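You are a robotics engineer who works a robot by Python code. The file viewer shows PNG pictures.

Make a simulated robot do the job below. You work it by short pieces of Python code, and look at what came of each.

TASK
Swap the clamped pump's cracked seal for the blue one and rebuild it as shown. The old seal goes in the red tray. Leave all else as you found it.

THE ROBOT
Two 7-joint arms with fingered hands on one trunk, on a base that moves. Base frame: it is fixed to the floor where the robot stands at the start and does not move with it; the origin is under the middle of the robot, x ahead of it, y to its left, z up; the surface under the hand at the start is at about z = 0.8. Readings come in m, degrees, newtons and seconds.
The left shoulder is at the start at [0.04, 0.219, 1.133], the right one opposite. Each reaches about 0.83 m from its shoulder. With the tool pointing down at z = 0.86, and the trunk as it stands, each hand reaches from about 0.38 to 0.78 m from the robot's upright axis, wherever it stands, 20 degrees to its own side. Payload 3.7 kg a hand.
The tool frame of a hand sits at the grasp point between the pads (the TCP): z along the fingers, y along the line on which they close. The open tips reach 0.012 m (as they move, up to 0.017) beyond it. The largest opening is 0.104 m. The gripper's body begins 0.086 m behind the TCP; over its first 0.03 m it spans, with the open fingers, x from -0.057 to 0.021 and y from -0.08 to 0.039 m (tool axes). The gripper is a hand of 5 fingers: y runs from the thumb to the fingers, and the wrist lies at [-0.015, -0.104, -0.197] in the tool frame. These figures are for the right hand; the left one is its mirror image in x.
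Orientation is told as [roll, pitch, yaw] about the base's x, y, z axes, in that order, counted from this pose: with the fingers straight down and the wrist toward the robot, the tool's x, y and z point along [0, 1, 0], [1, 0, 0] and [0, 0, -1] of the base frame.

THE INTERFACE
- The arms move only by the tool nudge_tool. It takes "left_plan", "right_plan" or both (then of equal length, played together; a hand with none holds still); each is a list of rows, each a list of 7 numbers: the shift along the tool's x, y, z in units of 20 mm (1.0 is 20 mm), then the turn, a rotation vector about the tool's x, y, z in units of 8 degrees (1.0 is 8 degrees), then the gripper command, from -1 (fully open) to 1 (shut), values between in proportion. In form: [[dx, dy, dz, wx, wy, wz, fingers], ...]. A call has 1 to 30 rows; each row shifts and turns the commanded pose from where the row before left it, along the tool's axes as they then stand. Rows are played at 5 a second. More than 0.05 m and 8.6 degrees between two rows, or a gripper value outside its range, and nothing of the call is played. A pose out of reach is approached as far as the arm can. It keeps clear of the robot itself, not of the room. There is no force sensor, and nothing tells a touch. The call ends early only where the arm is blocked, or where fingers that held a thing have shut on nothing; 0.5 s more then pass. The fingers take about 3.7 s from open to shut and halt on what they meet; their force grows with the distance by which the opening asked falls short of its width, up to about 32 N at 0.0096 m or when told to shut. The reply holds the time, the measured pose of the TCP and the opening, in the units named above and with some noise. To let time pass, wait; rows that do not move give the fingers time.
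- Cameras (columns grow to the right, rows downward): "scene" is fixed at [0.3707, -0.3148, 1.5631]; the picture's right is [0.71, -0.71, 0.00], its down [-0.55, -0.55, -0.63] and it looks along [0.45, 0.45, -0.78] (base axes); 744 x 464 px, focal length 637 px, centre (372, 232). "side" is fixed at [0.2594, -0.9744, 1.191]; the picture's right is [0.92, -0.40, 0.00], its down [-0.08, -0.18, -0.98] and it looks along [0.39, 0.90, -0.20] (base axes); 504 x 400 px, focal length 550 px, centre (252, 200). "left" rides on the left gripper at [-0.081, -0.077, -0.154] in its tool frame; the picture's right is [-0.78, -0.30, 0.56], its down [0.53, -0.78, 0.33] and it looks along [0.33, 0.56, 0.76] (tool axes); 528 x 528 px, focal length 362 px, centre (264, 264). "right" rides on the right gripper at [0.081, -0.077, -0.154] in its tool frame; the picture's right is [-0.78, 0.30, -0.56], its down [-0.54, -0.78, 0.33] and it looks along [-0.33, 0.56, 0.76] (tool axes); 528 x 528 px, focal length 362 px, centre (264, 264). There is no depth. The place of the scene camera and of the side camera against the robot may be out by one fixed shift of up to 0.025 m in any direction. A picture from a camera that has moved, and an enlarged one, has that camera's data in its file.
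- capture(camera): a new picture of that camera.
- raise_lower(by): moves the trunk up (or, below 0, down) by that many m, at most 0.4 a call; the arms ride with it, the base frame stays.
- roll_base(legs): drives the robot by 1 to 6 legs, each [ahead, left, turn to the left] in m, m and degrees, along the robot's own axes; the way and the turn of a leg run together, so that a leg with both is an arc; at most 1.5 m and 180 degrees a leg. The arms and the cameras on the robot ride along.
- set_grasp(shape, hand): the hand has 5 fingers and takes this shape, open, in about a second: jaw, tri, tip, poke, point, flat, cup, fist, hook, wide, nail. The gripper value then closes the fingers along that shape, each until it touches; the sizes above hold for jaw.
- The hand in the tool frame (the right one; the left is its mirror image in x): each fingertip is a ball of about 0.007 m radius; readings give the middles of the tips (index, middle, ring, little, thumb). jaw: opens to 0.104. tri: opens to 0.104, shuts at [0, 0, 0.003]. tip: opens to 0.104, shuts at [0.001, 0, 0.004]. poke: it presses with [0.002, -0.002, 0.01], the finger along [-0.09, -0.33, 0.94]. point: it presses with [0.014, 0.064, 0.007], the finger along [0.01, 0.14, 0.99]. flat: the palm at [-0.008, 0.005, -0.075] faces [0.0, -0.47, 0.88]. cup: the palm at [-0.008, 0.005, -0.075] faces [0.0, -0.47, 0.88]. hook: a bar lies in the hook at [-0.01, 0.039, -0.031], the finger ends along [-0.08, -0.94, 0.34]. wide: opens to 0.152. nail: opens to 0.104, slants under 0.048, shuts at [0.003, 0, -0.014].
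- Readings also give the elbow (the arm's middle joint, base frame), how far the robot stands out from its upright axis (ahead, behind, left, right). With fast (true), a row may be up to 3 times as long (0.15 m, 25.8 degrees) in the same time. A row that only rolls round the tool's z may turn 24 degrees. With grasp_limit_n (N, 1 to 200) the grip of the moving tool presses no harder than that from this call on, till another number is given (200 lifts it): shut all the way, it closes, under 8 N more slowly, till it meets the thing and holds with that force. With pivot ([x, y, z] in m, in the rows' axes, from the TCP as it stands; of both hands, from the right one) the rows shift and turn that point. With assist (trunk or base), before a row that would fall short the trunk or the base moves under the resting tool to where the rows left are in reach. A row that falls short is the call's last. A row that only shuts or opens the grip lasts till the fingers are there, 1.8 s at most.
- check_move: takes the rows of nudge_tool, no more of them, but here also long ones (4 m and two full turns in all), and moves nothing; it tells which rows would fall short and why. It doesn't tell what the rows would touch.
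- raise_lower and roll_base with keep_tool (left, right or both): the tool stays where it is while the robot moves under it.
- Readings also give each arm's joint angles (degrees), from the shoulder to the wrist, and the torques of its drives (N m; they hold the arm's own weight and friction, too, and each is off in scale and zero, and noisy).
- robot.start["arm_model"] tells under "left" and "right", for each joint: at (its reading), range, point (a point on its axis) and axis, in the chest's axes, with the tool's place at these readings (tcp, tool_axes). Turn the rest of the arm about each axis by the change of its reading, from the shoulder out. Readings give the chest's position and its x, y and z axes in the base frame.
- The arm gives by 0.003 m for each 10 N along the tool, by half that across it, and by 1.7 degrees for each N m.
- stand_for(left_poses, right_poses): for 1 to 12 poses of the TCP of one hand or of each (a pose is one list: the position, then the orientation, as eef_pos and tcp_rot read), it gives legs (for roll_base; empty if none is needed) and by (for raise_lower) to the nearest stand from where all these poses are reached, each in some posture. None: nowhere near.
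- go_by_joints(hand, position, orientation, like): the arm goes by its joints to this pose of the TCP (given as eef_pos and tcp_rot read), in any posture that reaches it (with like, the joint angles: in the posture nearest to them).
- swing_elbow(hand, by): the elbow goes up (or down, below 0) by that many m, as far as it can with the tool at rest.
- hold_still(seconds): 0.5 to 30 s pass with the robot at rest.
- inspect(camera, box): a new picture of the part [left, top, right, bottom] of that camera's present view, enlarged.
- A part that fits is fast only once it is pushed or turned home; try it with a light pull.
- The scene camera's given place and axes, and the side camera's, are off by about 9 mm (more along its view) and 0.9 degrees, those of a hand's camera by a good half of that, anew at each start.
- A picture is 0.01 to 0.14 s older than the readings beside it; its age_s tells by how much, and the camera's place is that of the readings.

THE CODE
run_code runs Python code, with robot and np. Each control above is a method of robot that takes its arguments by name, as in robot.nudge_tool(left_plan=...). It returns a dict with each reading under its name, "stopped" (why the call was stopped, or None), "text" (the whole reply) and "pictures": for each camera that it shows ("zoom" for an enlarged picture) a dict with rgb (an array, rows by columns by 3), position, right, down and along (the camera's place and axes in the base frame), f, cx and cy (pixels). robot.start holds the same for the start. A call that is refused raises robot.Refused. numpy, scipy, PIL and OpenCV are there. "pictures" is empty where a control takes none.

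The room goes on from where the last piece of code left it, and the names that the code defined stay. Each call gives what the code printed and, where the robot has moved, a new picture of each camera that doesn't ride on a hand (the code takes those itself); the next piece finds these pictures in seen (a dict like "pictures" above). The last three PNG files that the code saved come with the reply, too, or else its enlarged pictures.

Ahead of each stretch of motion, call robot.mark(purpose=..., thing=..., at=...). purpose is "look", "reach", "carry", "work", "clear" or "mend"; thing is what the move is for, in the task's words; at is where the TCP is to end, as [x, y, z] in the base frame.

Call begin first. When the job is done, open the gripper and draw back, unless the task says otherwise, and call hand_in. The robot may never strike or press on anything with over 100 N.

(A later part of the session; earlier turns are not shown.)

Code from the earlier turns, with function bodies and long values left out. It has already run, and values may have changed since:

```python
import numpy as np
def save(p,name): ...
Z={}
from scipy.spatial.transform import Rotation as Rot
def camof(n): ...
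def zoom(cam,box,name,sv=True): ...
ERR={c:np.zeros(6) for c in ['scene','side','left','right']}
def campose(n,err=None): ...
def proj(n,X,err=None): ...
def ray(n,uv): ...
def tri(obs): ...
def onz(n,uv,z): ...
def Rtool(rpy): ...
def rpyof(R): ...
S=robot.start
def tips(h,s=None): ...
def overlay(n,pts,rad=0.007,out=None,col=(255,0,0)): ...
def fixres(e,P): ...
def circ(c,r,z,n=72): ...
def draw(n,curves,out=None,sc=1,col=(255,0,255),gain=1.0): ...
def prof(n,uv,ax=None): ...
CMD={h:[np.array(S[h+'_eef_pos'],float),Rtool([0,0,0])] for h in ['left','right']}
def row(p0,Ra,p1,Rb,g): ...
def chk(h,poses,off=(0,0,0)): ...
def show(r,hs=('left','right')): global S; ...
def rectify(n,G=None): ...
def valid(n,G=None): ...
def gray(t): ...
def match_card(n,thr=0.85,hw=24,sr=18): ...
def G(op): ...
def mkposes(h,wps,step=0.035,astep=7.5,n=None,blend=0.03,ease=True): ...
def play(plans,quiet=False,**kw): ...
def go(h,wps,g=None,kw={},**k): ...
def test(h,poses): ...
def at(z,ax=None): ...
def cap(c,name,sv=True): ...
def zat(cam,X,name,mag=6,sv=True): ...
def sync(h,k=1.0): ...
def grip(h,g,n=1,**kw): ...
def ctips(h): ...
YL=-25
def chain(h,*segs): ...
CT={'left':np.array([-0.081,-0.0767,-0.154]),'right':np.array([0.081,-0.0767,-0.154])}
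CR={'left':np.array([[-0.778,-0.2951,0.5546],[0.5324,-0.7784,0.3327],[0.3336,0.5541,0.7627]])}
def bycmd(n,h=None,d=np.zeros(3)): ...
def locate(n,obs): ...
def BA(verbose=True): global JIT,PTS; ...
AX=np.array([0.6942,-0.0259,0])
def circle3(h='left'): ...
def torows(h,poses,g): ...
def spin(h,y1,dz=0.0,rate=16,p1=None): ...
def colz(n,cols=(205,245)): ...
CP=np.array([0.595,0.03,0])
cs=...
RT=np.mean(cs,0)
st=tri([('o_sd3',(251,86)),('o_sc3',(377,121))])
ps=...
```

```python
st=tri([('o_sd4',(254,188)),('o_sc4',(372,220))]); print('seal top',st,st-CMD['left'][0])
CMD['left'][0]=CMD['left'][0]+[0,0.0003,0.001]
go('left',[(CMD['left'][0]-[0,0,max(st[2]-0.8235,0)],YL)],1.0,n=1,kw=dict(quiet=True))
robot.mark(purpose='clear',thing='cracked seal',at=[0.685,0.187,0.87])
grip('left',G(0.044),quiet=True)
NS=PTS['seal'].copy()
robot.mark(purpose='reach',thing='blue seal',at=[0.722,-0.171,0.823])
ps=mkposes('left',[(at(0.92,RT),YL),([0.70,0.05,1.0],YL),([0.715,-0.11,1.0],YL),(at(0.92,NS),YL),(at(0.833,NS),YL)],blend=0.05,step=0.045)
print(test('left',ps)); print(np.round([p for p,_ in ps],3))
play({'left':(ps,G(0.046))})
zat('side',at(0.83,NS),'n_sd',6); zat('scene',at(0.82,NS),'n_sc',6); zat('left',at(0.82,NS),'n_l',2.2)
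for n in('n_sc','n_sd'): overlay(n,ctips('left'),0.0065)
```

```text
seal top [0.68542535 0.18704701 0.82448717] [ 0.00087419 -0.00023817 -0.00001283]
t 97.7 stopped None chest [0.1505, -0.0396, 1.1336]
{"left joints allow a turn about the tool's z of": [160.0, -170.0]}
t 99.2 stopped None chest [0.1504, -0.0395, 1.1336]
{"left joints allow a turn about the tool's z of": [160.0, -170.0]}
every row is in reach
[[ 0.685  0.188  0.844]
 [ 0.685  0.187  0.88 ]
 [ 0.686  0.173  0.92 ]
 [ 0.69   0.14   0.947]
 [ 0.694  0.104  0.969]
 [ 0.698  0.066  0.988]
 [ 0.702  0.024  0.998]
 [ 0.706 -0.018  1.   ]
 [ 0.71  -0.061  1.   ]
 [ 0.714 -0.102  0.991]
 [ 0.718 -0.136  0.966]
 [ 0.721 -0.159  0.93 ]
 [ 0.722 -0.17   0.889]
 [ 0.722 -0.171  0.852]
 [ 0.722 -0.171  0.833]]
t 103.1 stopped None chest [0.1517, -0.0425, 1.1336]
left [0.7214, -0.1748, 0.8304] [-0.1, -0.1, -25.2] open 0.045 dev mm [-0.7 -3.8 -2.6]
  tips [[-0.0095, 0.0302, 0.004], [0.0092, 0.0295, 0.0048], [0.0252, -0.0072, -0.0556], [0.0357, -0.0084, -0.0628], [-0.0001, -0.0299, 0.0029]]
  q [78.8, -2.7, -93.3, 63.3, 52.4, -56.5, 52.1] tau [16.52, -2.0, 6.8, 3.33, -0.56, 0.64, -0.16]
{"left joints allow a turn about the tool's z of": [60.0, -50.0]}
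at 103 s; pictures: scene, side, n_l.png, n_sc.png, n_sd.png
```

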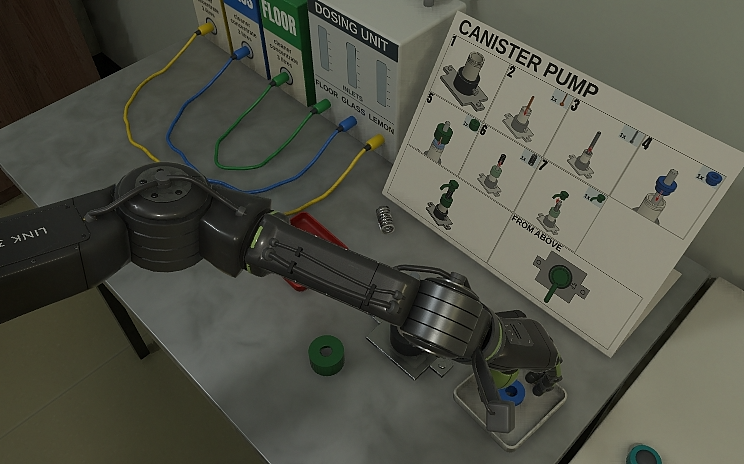

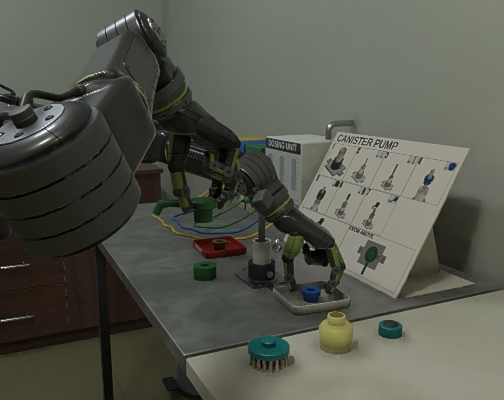

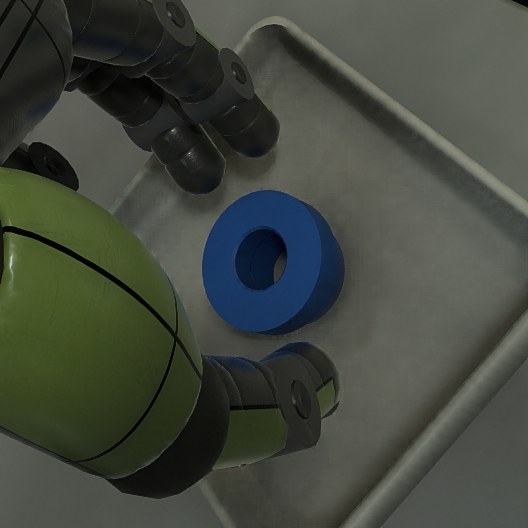

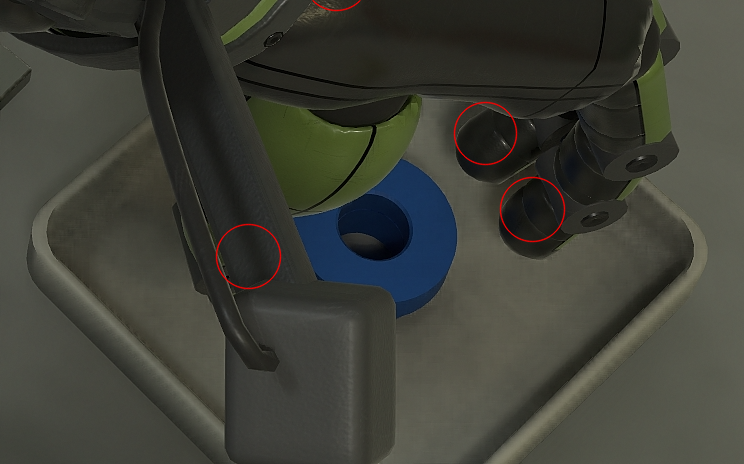

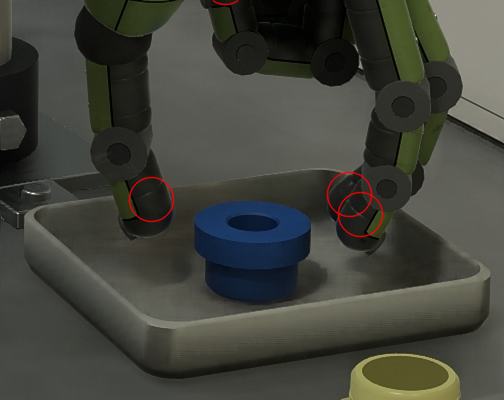

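```python
d=tri([('n_sc',(533,225)),('n_sd',(359,228))])-ctips('left')[0]; print('index',d)
def intool(n,uv,zt,h='left'):
    p=Z[n]; e=ERR[h]; R=CR[h].T; c=CT[h]+R@e[:3]; R=R@Rot.from_rotvec(e[3:]).as_matrix()
    d=R@np.array([(uv[0]-p['cx'])/p['f'],(uv[1]-p['cy'])/p['f'],1]); return c+d*(zt-c[2])/d[2]
print('old in grip',intool('o_l1',(255,259),0.0005),'collar in grip',intool('c_l18',(191,227),-0.0108), 'index',intool('n_l',(251,129),0.004),'middle',intool('n_l',(197,166),0.004))
for dz in(-0.0026,-0.003): 
    q=intool('n_l',(261,259),0.833+dz-NS[2]); print(q,'hand offset',NS-CMD['left'][1]@q-CMD['left'][0])
```

```text
index [-0.00109961 -0.00180081 -0.00334395]
old in grip [-0.00070895 -0.00032891  0.0005    ] collar in grip [-0.00217369  0.00119947 -0.0108    ] index [-0.00945221  0.03001502  0.004     ] middle [0.00869071 0.02968764 0.004     ]
[ 0.00164448 -0.00058789  0.00740341] hand offset [-0.00016218 -0.00173886 -0.0026    ]
[ 0.00144574 -0.0007722   0.00700341] hand offset [ 0.00008885 -0.00163663 -0.003     ]
at 103 s; pictures: none, as the robot has not moved
```

```python
CMD['left'][0]=CMD['left'][0]+[-0.0004,-0.0018,-0.003]; CMD['left'][1]=Rtool([-0.05,-0.1,-25.15])
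go('left',[(at(0.8233,NS),YL)],G(0.042),n=2,kw=dict(quiet=True))
grip('left',1.0,grasp_limit_n=14); print(circle3())
zat('side',at(0.83,NS),'n_sd1',6); zat('left',at(0.82,NS),'n_l1',2.2)
```

```text
t 104.0 stopped None chest [0.1517, -0.0426, 1.1336]
{"left joints allow a turn about the tool's z of": [60.0, -50.0]}
t 105.5 stopped None chest [0.1516, -0.0425, 1.1336]
left [0.7214, -0.1702, 0.8256] [-0.1, -0.1, -25.2] open 0.024 dev mm [-0.7  0.8  2.3]
  tips [[-0.0094, 0.0184, 0.0049], [0.0096, 0.0192, 0.0041], [0.0241, -0.0071, -0.0604], [0.0365, -0.0079, -0.0654], [-0.0003, -0.0226, 0.0021]]
  q [78.2, -2.4, -93.4, 63.2, 52.1, -55.9, 52.0] tau [15.88, -2.15, 6.53, 3.28, -0.57, 0.62, -0.19]
{"left joints allow a turn about the tool's z of": [60.0, -50.0]}
(array([ 0.9, -0.8]), np.float64(21.8))
at 105 s; pictures: scene, side, n_sd1.png, n_l1.png
```

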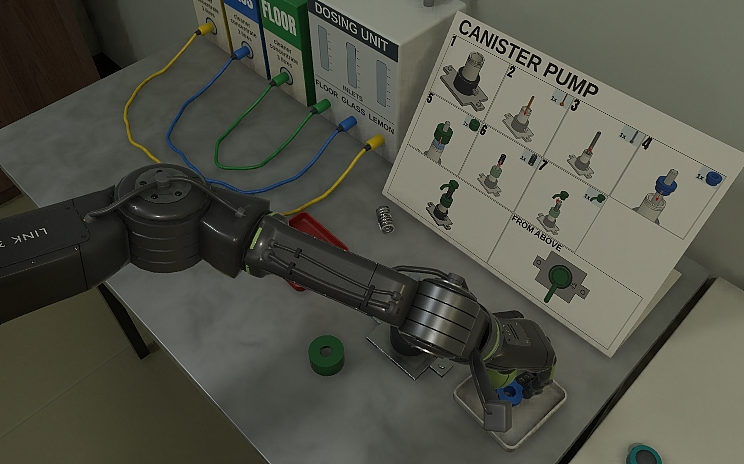

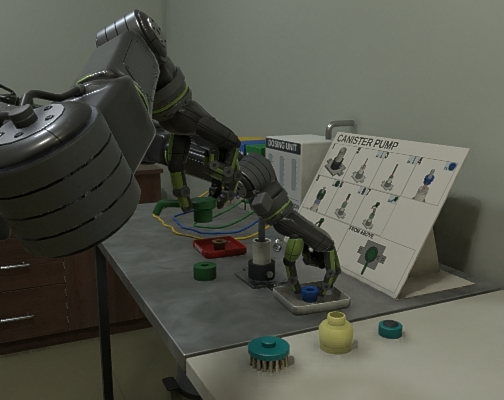

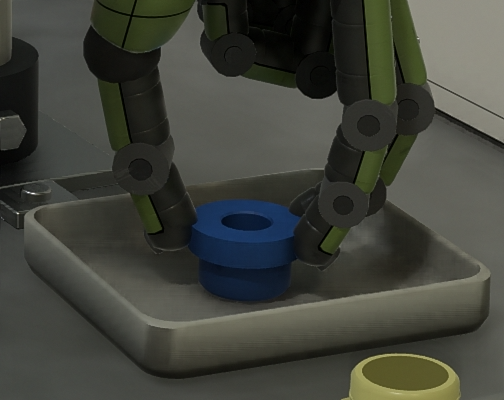

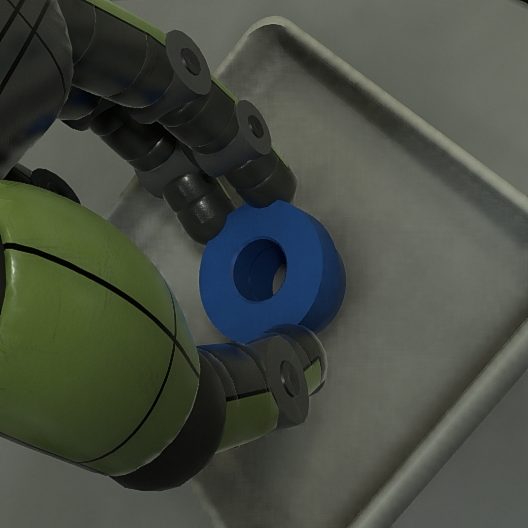

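```python
robot.mark(purpose='carry',thing='blue seal',at=[0.694,-0.026,0.888])
ps=chain('left',([(at(0.830,NS),YL)],dict(n=1)),([(at(0.997,NS),YL),(at(0.992),YL),(at(0.977),YL)],dict(blend=[0.075,(0.03,0.007)],step=0.03)))
print(np.round([p for p,_ in ps],3))
play({'left':(ps,1.0)})
zat('side',at(0.955),'n_sd2',6); zat('scene',at(0.95),'n_sc2',6); zat('left',at(0.96),'n_l2',2.5)
```

```text
[[ 0.722 -0.171  0.83 ]
 [ 0.722 -0.171  0.843]
 [ 0.722 -0.171  0.866]
 [ 0.722 -0.171  0.894]
 [ 0.722 -0.171  0.922]
 [ 0.721 -0.168  0.95 ]
 [ 0.719 -0.156  0.975]
 [ 0.715 -0.133  0.99 ]
 [ 0.71  -0.106  0.994]
 [ 0.704 -0.079  0.994]
 [ 0.699 -0.051  0.993]
 [ 0.695 -0.028  0.989]
 [ 0.694 -0.026  0.977]]
t 108.5 stopped None chest [0.1516, -0.041, 1.1327]
left [0.6942, -0.024, 0.9803] [-0.1, -0.1, -25.2] open 0.0238 dev mm [0.  1.9 3.3]
  tips [[-0.0094, 0.0184, 0.0049], [0.0096, 0.0192, 0.0041], [0.0247, -0.0051, -0.0658], [0.0376, -0.0061, -0.0709], [-0.0003, -0.0226, 0.0021]]
  q [91.0, 26.0, -83.0, 95.3, 65.1, -70.7, 47.0] tau [15.22, -1.01, 7.94, 2.55, -0.54, 0.61, -0.15]
{"left joints allow a turn about the tool's z of": [110.0, -130.0]}
at 109 s; pictures: scene, side, n_sd2.png, n_sc2.png, n_l2.png
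```

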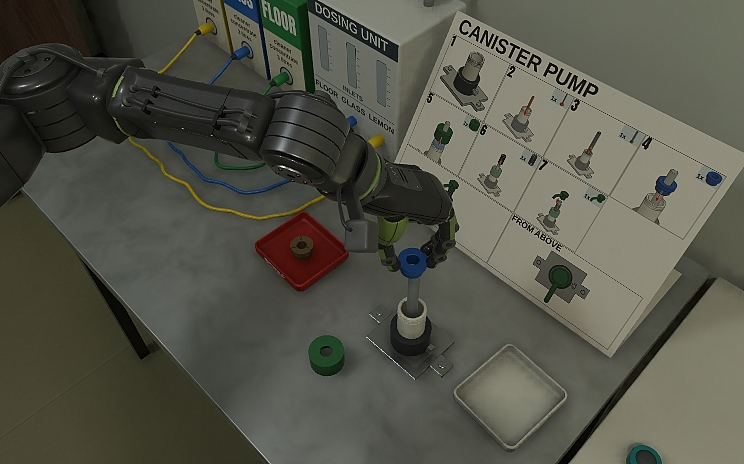

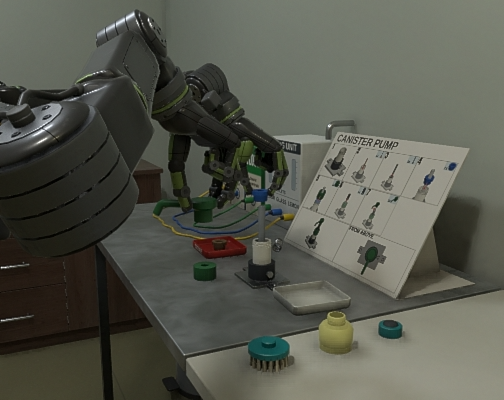

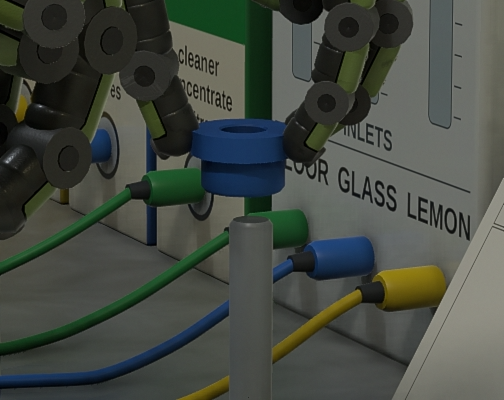

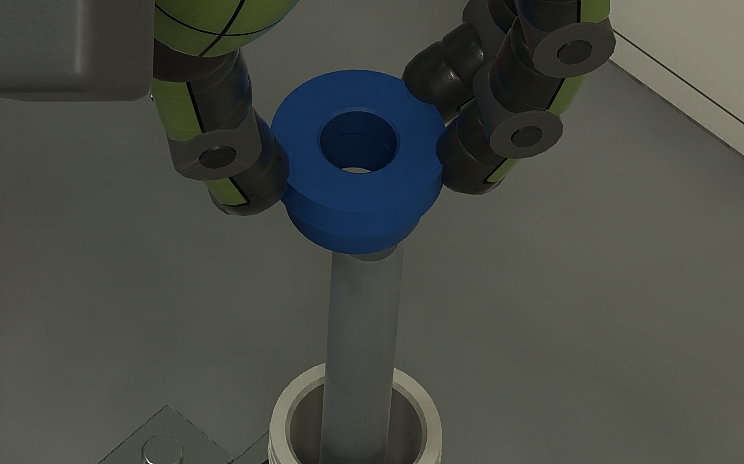

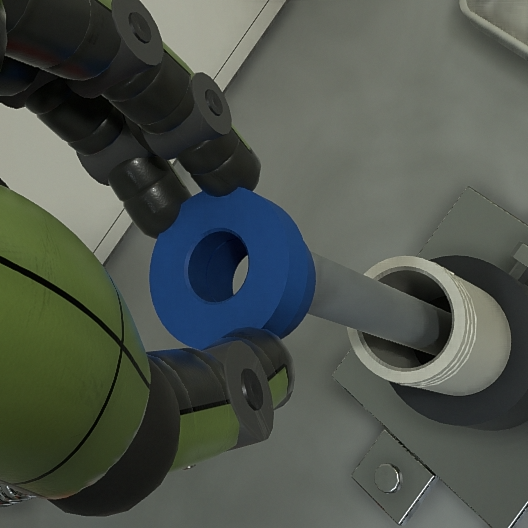

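```python
st=tri([('n_sd2',(242,128)),('n_sc2',(359,139))]); print('seal top',st,st-CMD['left'][0])
rt=tri([('n_sd2',(251.3,220)),('n_sc2',(368.5,238))]); print('rod',rt,rt-AX)
cs=[circ(st,0.017,st[2]),circ(st,0.017,st[2]-0.009),circ(st,0.0135,st[2]-0.019),circ(rt,0.0055,rt[2]),circ(AX,0.0183,0.8788)]
draw('n_sd2',cs,sc=2,gain=1.6); draw('n_sc2',cs,sc=1.5,gain=1.6)
```

```text
seal top [ 0.69266922 -0.02241034  0.97780704] [-0.00153078  0.00348966  0.00080704]
rod [ 0.6941079  -0.02575369  0.94784226] [-0.0000921   0.00014631  0.94784226]
at 109 s; pictures: n_sd2.png, n_sc2.png
```

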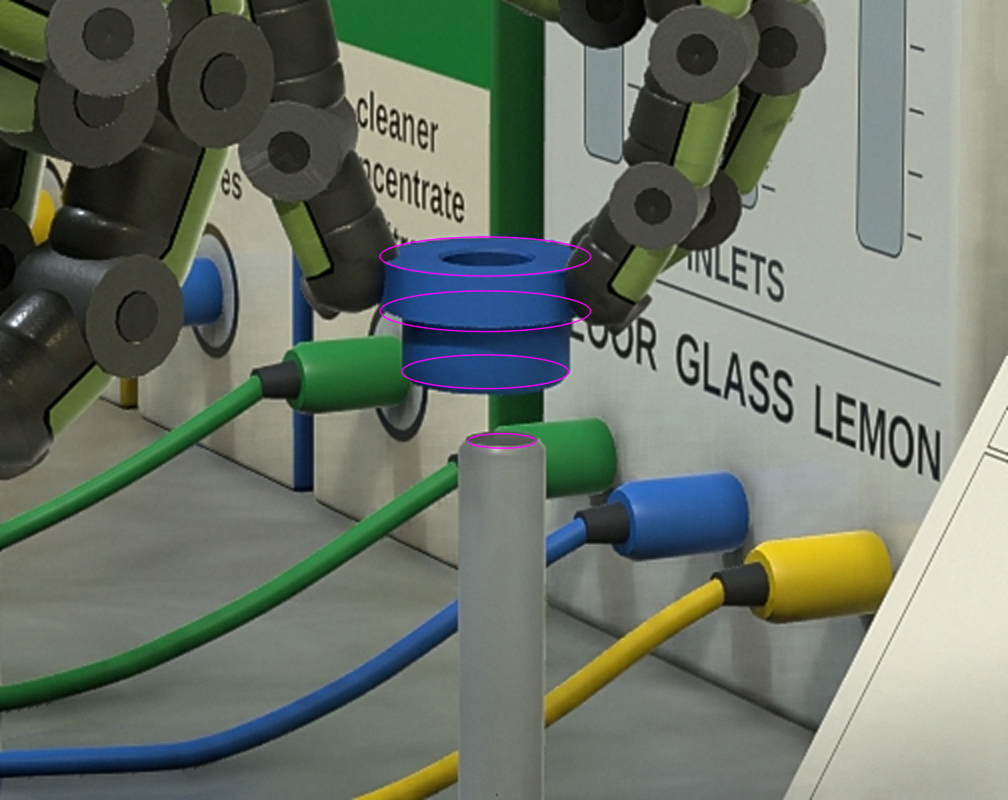

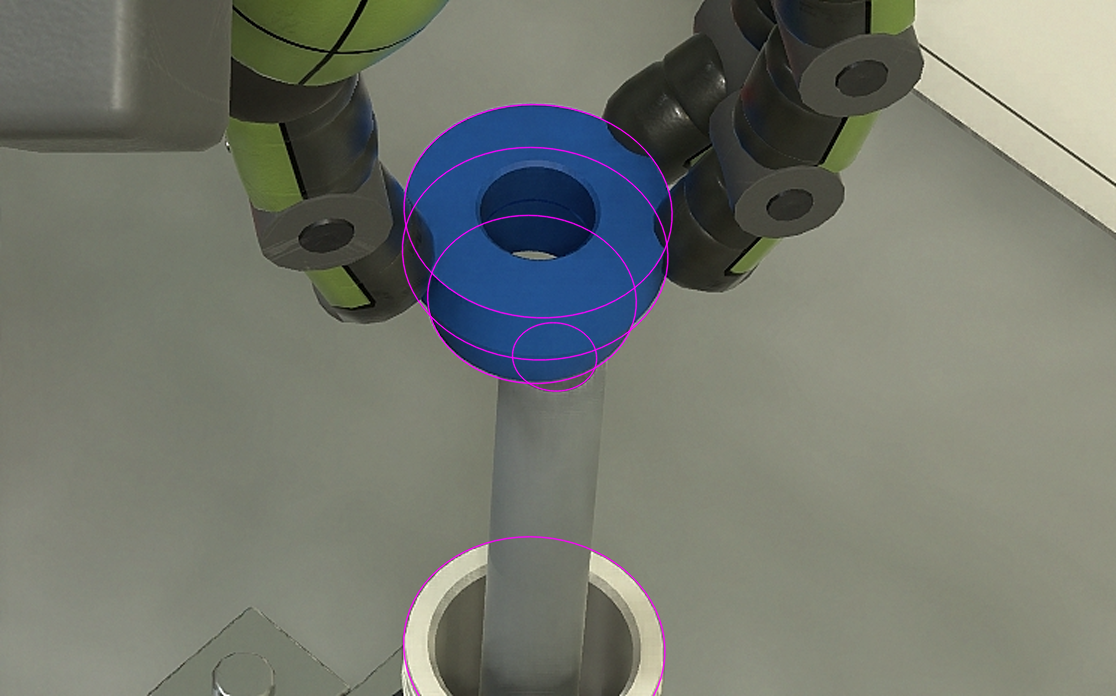

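```python
CMD['left'][0]=st.copy()
go('left',[(at(0.9695),YL)],1.0,n=2)
zat('side',at(0.955),'n_sd3',6); zat('scene',at(0.95),'n_sc3',6)
def sealc(c): return [circ(c,0.017,c[2]),circ(c,0.0135,c[2]-0.019)]
cs=sealc(CMD['left'][0]); draw('n_sd3',cs,sc=2,gain=1.6); draw('n_sc3',cs,sc=1.5,gain=1.6)
```

```text
t 109.3 stopped None chest [0.1515, -0.0409, 1.1327]
left [0.6953, -0.0279, 0.9711] [0.0, 0.0, -25.2] open 0.0238 dev mm [ 1.1 -2.   1.6]
  tips [[-0.0094, 0.0184, 0.0049], [0.0096, 0.0192, 0.0041], [0.0247, -0.0051, -0.0658], [0.0376, -0.0061, -0.0709], [-0.0003, -0.0226, 0.0021]]
  q [90.2, 25.1, -83.4, 94.6, 64.1, -70.2, 47.4] tau [15.17, -0.61, 8.17, 2.22, -0.58, 0.77, -0.21]
{"left joints allow a turn about the tool's z of": [110.0, -130.0]}
at 109 s; pictures: scene, side, n_sd3.png, n_sc3.png
```

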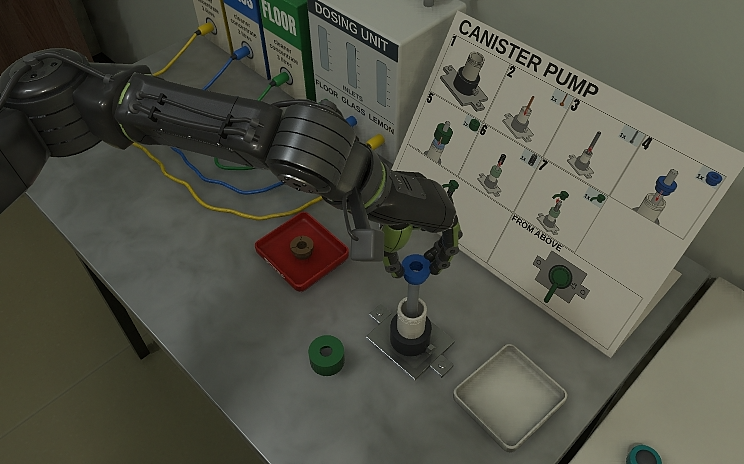

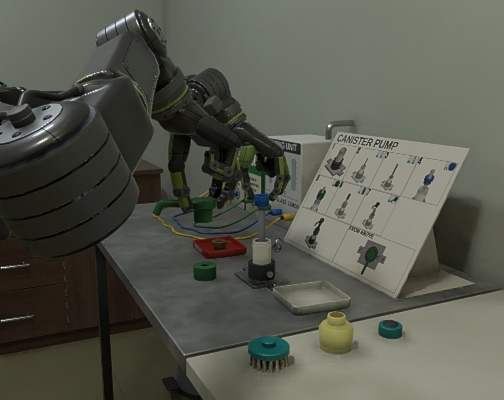

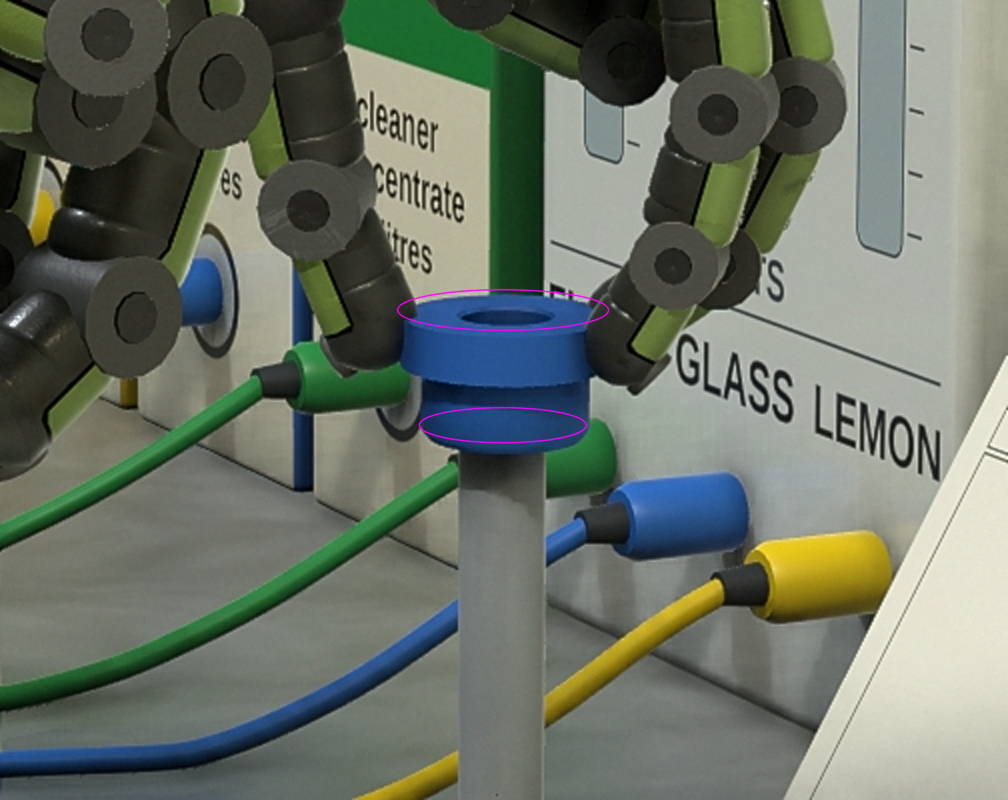

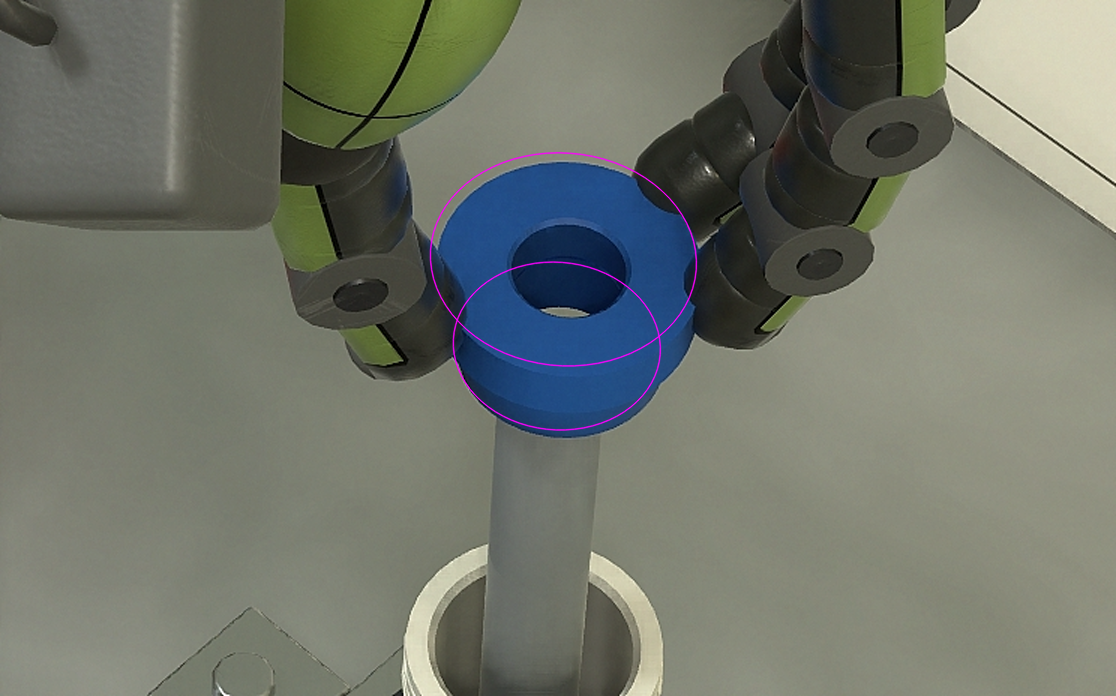

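```python
st=tri([('n_sd3',(506/2,315/2)),('n_sc3',(569/1.5,268/1.5))]); print(st-CMD['left'][0])
CMD['left'][0]=CMD['left'][0]+0.8*(st-CMD['left'][0])
RY=Rtool([0,0,YL])
ps=[(at(z),RY) for z in (0.9665,0.9635,0.959,0.952,0.942,0.930,0.918,0.908,0.902)]
play({'left':(ps,1.0)})
zat('side',at(0.905),'n_sd4',6); zat('scene',at(0.90),'n_sc4',6)
cs=sealc(CMD['left'][0]); draw('n_sd4',cs,sc=2,gain=1.6); draw('n_sc4',cs,sc=1.5,gain=1.6)
```

```text
[-0.0001475  -0.00139796 -0.00071959]
t 111.6 stopped None chest [0.1507, -0.0418, 1.1308]
left [0.6961, -0.026, 0.9038] [-0.1, -0.1, -25.2] open 0.0241 dev mm [ 1.9 -0.1  1.8]
  tips [[-0.0094, 0.0184, 0.0049], [0.0096, 0.0192, 0.0041], [0.0247, -0.0051, -0.0658], [0.0376, -0.0061, -0.0709], [-0.0003, -0.0226, 0.0021]]
  q [84.4, 25.5, -87.8, 94.7, 57.3, -64.3, 50.2] tau [15.58, -0.82, 8.16, 3.22, -0.57, 0.64, -0.14]
{"left joints allow a turn about the tool's z of": [110.0, -130.0]}
at 112 s; pictures: scene, side, n_sd4.png, n_sc4.png
```

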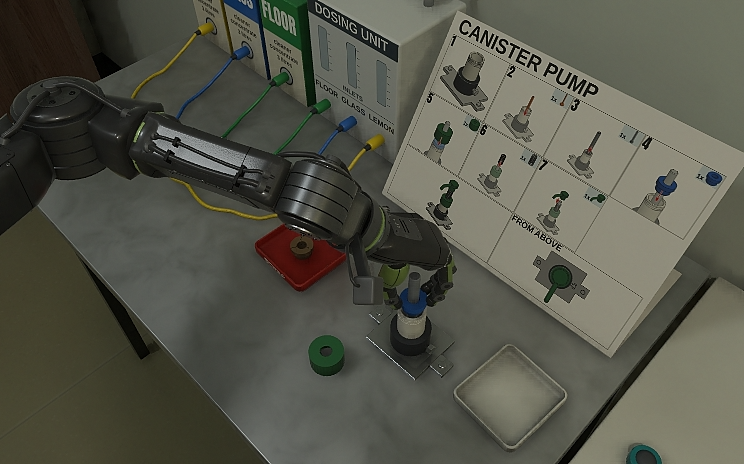

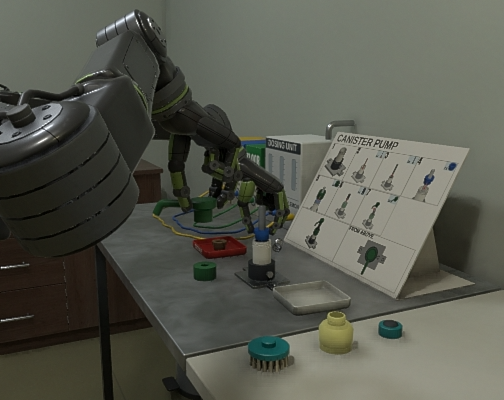

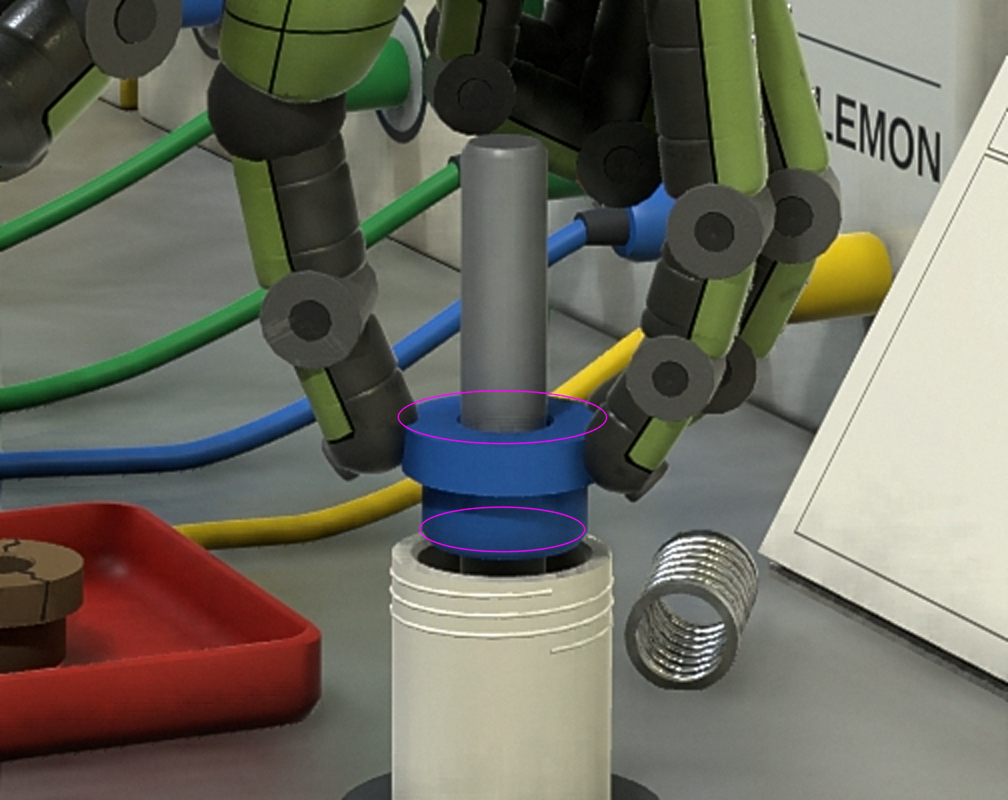

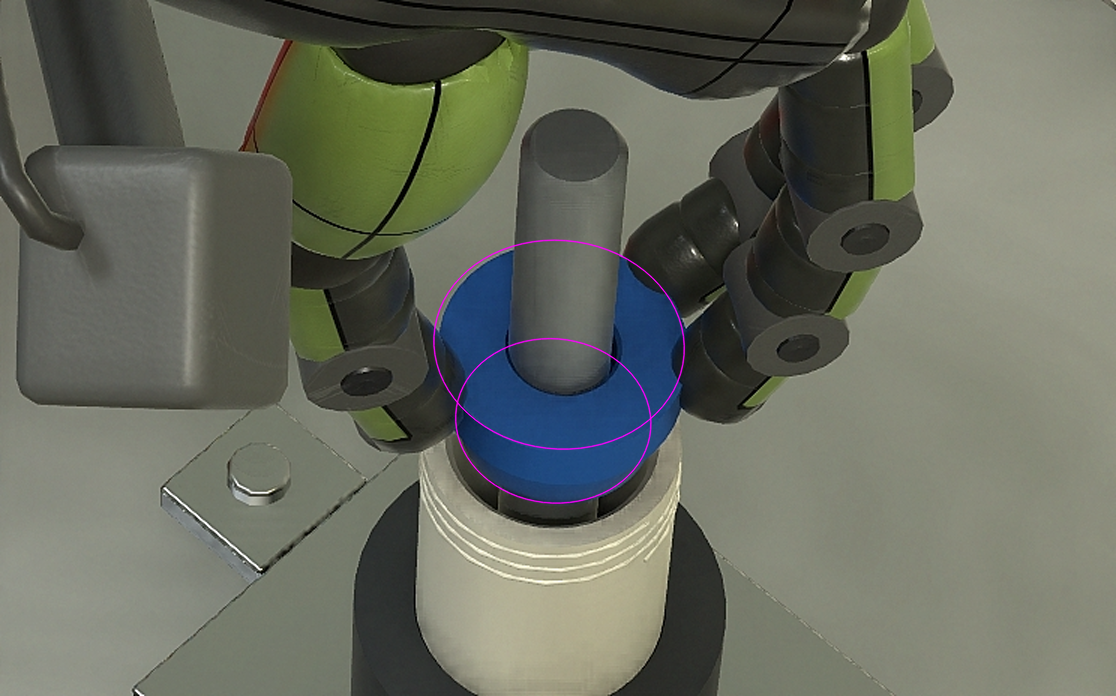

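```python
CMD['left'][0]=CMD['left'][0]+[0.0005,0,-0.0005]
ps=[(at(z),RY) for z in (0.899,0.895,0.891,0.888,0.8862)]
play({'left':(ps,1.0)})
zat('side',at(0.89),'n_sd5',6); zat('scene',at(0.89),'n_sc5',6)
cs=[circ(AX,0.017,0.8872)]; draw('n_sd5',cs,sc=2,gain=1.6); draw('n_sc5',cs,sc=1.5,gain=1.6)
```

```text
t 113.5 stopped None chest [0.1503, -0.0418, 1.1308]
left [0.6952, -0.0279, 0.8895] [-0.1, -0.1, -25.2] open 0.0241 dev mm [ 1.  -2.   3.3]
  tips [[-0.0087, 0.018, 0.0036], [0.0096, 0.0192, 0.0041], [0.0247, -0.0051, -0.0658], [0.0376, -0.0061, -0.0709], [-0.0003, -0.0226, 0.0021]]
  q [82.9, 25.4, -88.3, 94.5, 55.6, -63.2, 50.8] tau [13.64, -1.82, 7.12, 3.18, -0.36, 0.56, -0.21]
{"left joints allow a turn about the tool's z of": [110.0, -130.0]}
at 114 s; pictures: scene, side, n_sd5.png, n_sc5.png
```

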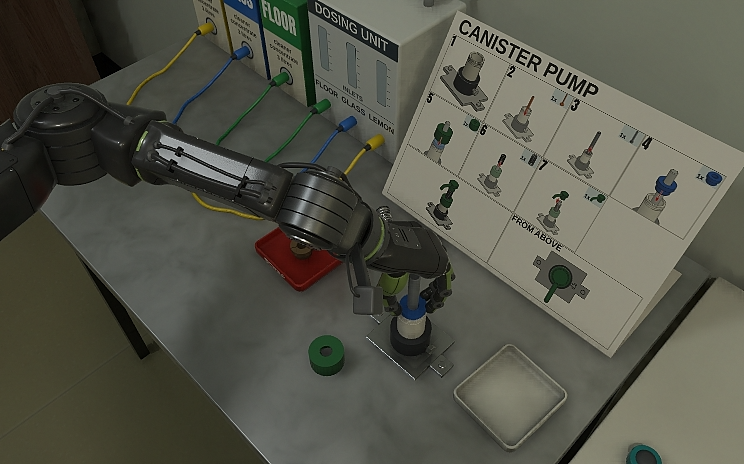

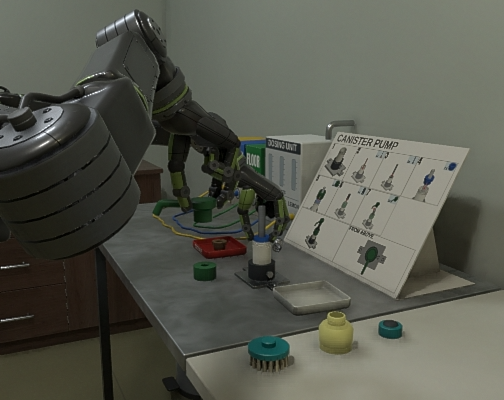

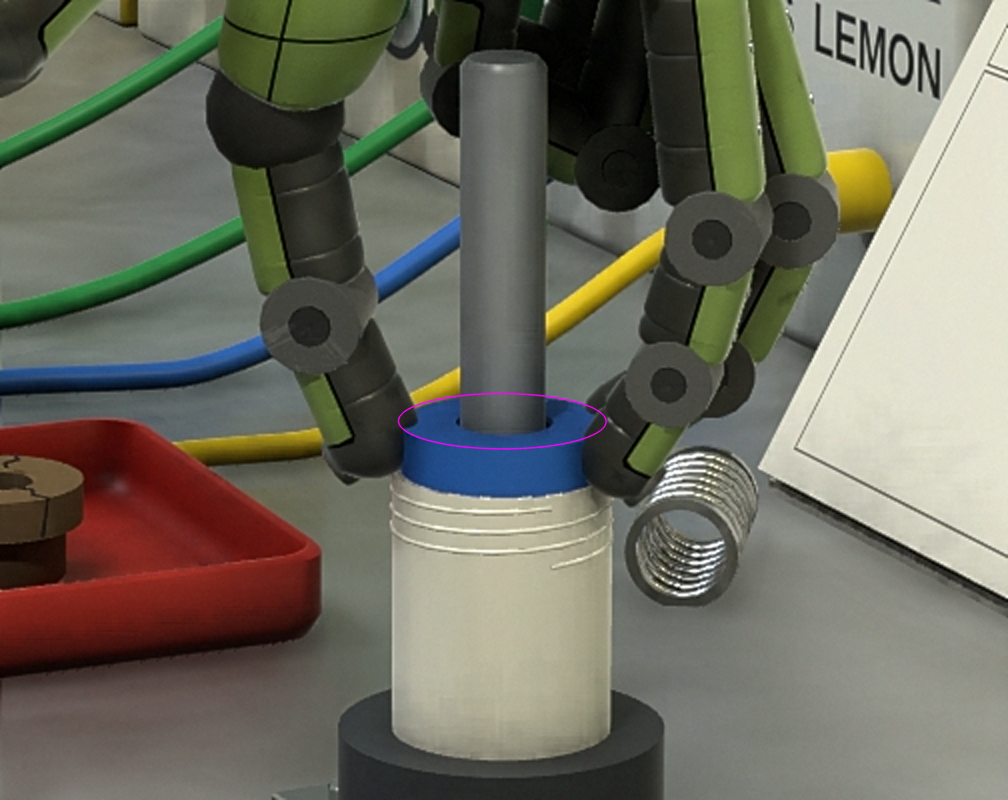

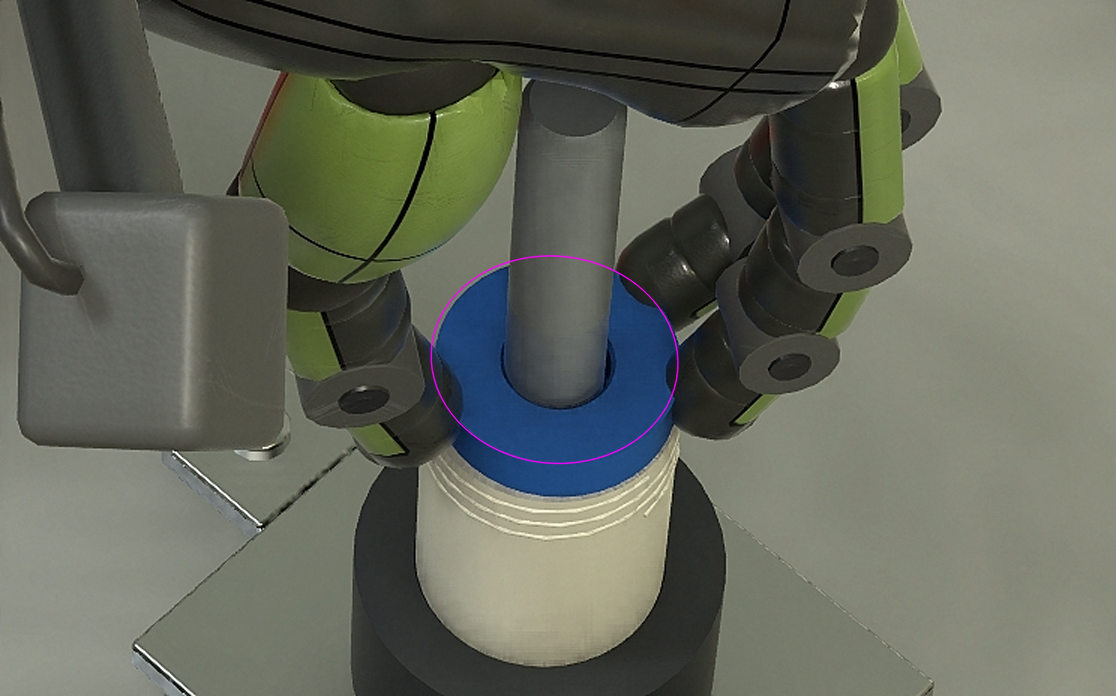

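```python
zat('scene',at(0.82,CP),'k_sc',6,False); zat('side',at(0.82,CP),'k_sd',6,False)
CMD['left'][0]=CMD['left'][0]+[0.0012,-0.001,0.0015]
robot.mark(purpose='clear',thing='blue seal',at=[0.694,-0.026,0.98])
grip('left',G(0.046),quiet=True)
CP=np.array([0.5955,0.0312,0])
robot.mark(purpose='reach',thing='collar',at=[0.5955,0.031,0.821])
ps=mkposes('left',[(at(0.99),YL),(at(0.985,CP),YL),(at(0.832,CP),YL)],blend=[(0.015,0.03),0.06])
print(np.round([p for p,_ in ps],3))
play({'left':(ps,G(0.058))})
zat('side',at(0.83,CP),'k_sd1',6); zat('scene',at(0.82,CP),'k_sc1',6); zat('left',at(0.82,CP),'k_l1',2.2)
for n in('k_sc1','k_sd1'): overlay(n,ctips('left'),0.0065)
```

```text
t 115.1 stopped None chest [0.1505, -0.0419, 1.1308]
{"left joints allow a turn about the tool's z of": [110.0, -130.0]}
[[ 0.695 -0.027  0.902]
 [ 0.695 -0.026  0.929]
 [ 0.695 -0.026  0.962]
 [ 0.684 -0.02   0.987]
 [ 0.656 -0.004  0.988]
 [ 0.629  0.012  0.985]
 [ 0.606  0.025  0.968]
 [ 0.596  0.031  0.938]
 [ 0.596  0.031  0.906]
 [ 0.596  0.031  0.874]
 [ 0.596  0.031  0.846]
 [ 0.596  0.031  0.832]]
t 118.2 stopped None chest [0.1499, -0.0397, 1.1323]
left [0.5948, 0.0297, 0.8341] [-0.1, -0.1, -25.2] open 0.0563 dev mm [-0.7 -1.5  2.1]
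  tips [[-0.008, 0.0361, 0.0036], [0.0091, 0.0359, 0.0039], [0.0256, -0.0068, -0.055], [0.0363, -0.0097, -0.0624], [0.0002, -0.0377, 0.0037]]
  q [73.5, 40.6, -91.6, 118.9, 40.6, -65.1, 62.5] tau [12.19, 0.08, 7.44, 4.24, -0.69, 0.52, -0.16]
{"left joints allow a turn about the tool's z of": [210.0, -120.0]}
at 118 s; pictures: scene, side, k_l1.png, k_sc1.png, k_sd1.png
```

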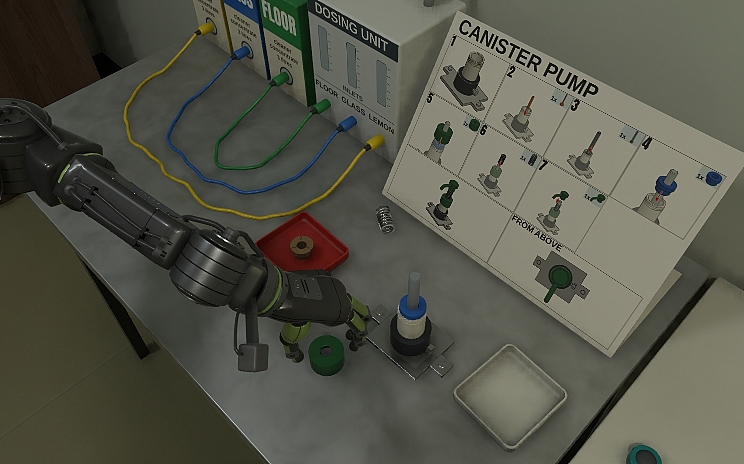

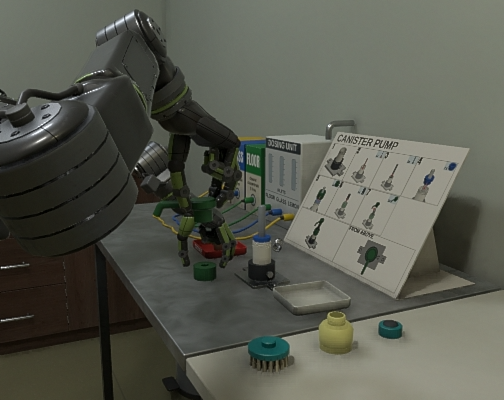

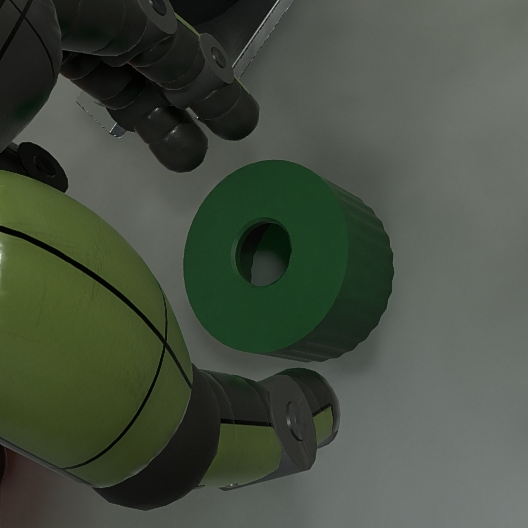

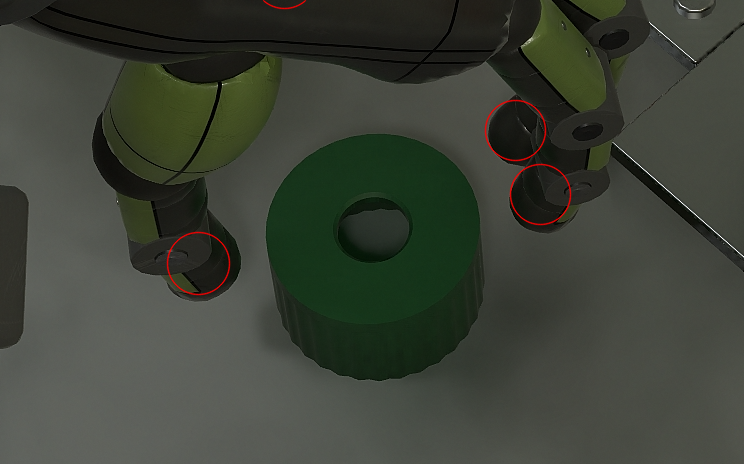

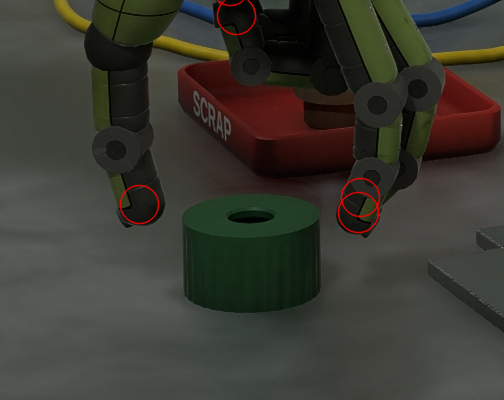

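```python
ct=tri([('k_sd1',(251,216)),('k_sc1',(373,227))]); print(ct)
q=intool('k_l1',(262,253),0.8328-ct[2]); d=ct-CMD['left'][1]@q-CMD['left'][0]; print('hand offset',d)
CMD['left'][0]=CMD['left'][0]+(d+[-0.0007,-0.0013,0.0008])/2
go('left',[(ct-[0,0,0.009],YL)],G(0.054),n=2,kw=dict(quiet=True))
grip('left',1.0,grasp_limit_n=16); print(circle3())
assert 0.03<S['left_opening']<0.046
robot.mark(purpose='carry',thing='collar',at=[0.694,-0.026,0.889])
ps=chain('left',([(at(0.829,ct),YL)],dict(n=1)),([(at(0.995,ct),YL),(at(0.992),YL),(at(0.976),YL)],dict(blend=[(0.06,0.04),(0.03,0.007)],step=0.03)))
print(np.round([p for p,_ in ps],3))
play({'left':(ps,1.0)})
zat('side',at(0.96),'k_sd2',6); zat('scene',at(0.96),'k_sc2',6); zat('left',at(0.96),'k_l2',2.2)
```

```text
[0.59481355 0.02945666 0.8248689 ]
hand offset [ 0.00053865 -0.00049269  0.0008    ]
t 119.0 stopped None chest [0.15, -0.0397, 1.1319]
{"left joints allow a turn about the tool's z of": [210.0, -120.0]}
t 120.5 stopped None chest [0.15, -0.0397, 1.1319]
left [0.5947, 0.0306, 0.8152] [-0.1, -0.1, -25.2] open 0.0365 dev mm [-0.1  1.1 -0.7]
  tips [[-0.0092, 0.0258, 0.0038], [0.0086, 0.0239, 0.0043], [0.0253, -0.0066, -0.06], [0.0355, -0.0078, -0.0665], [0.0008, -0.0268, 0.0037]]
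  q [72.5, 40.3, -93.7, 117.7, 38.1, -63.2, 63.7] tau [11.74, -0.1, 7.18, 4.08, -0.65, 0.5, -0.2]
{"left joints allow a turn about the tool's z of": [210.0, -120.0]}
(array([-3. , -0.3]), np.float64(26.8))
[[ 0.595  0.029  0.829]
 [ 0.595  0.029  0.842]
 [ 0.595  0.029  0.866]
 [ 0.595  0.029  0.894]
 [ 0.595  0.029  0.923]
 [ 0.596  0.029  0.951]
 [ 0.603  0.025  0.978]
 [ 0.622  0.014  0.993]
 [ 0.647  0.     0.993]
 [ 0.672 -0.014  0.993]
 [ 0.693 -0.025  0.988]
 [ 0.694 -0.026  0.976]]
t 123.4 stopped None chest [0.151, -0.0412, 1.1313]
left [0.6936, -0.0233, 0.9749] [-0.1, 0.0, -25.2] open 0.0367 dev mm [-0.6  2.6 -1.1]
  tips [[-0.0084, 0.0257, 0.0044], [0.0086, 0.0239, 0.0043], [0.0251, -0.0044, -0.0648], [0.0372, -0.006, -0.071], [-0.0004, -0.028, 0.0031]]
  q [90.6, 25.8, -83.2, 95.2, 64.7, -70.5, 47.2] tau [14.74, -0.71, 7.91, 2.66, -0.71, 0.81, -0.13]
{"left joints allow a turn about the tool's z of": [110.0, -130.0]}
at 123 s; pictures: scene, side, k_sd2.png, k_sc2.png, k_l2.png
```

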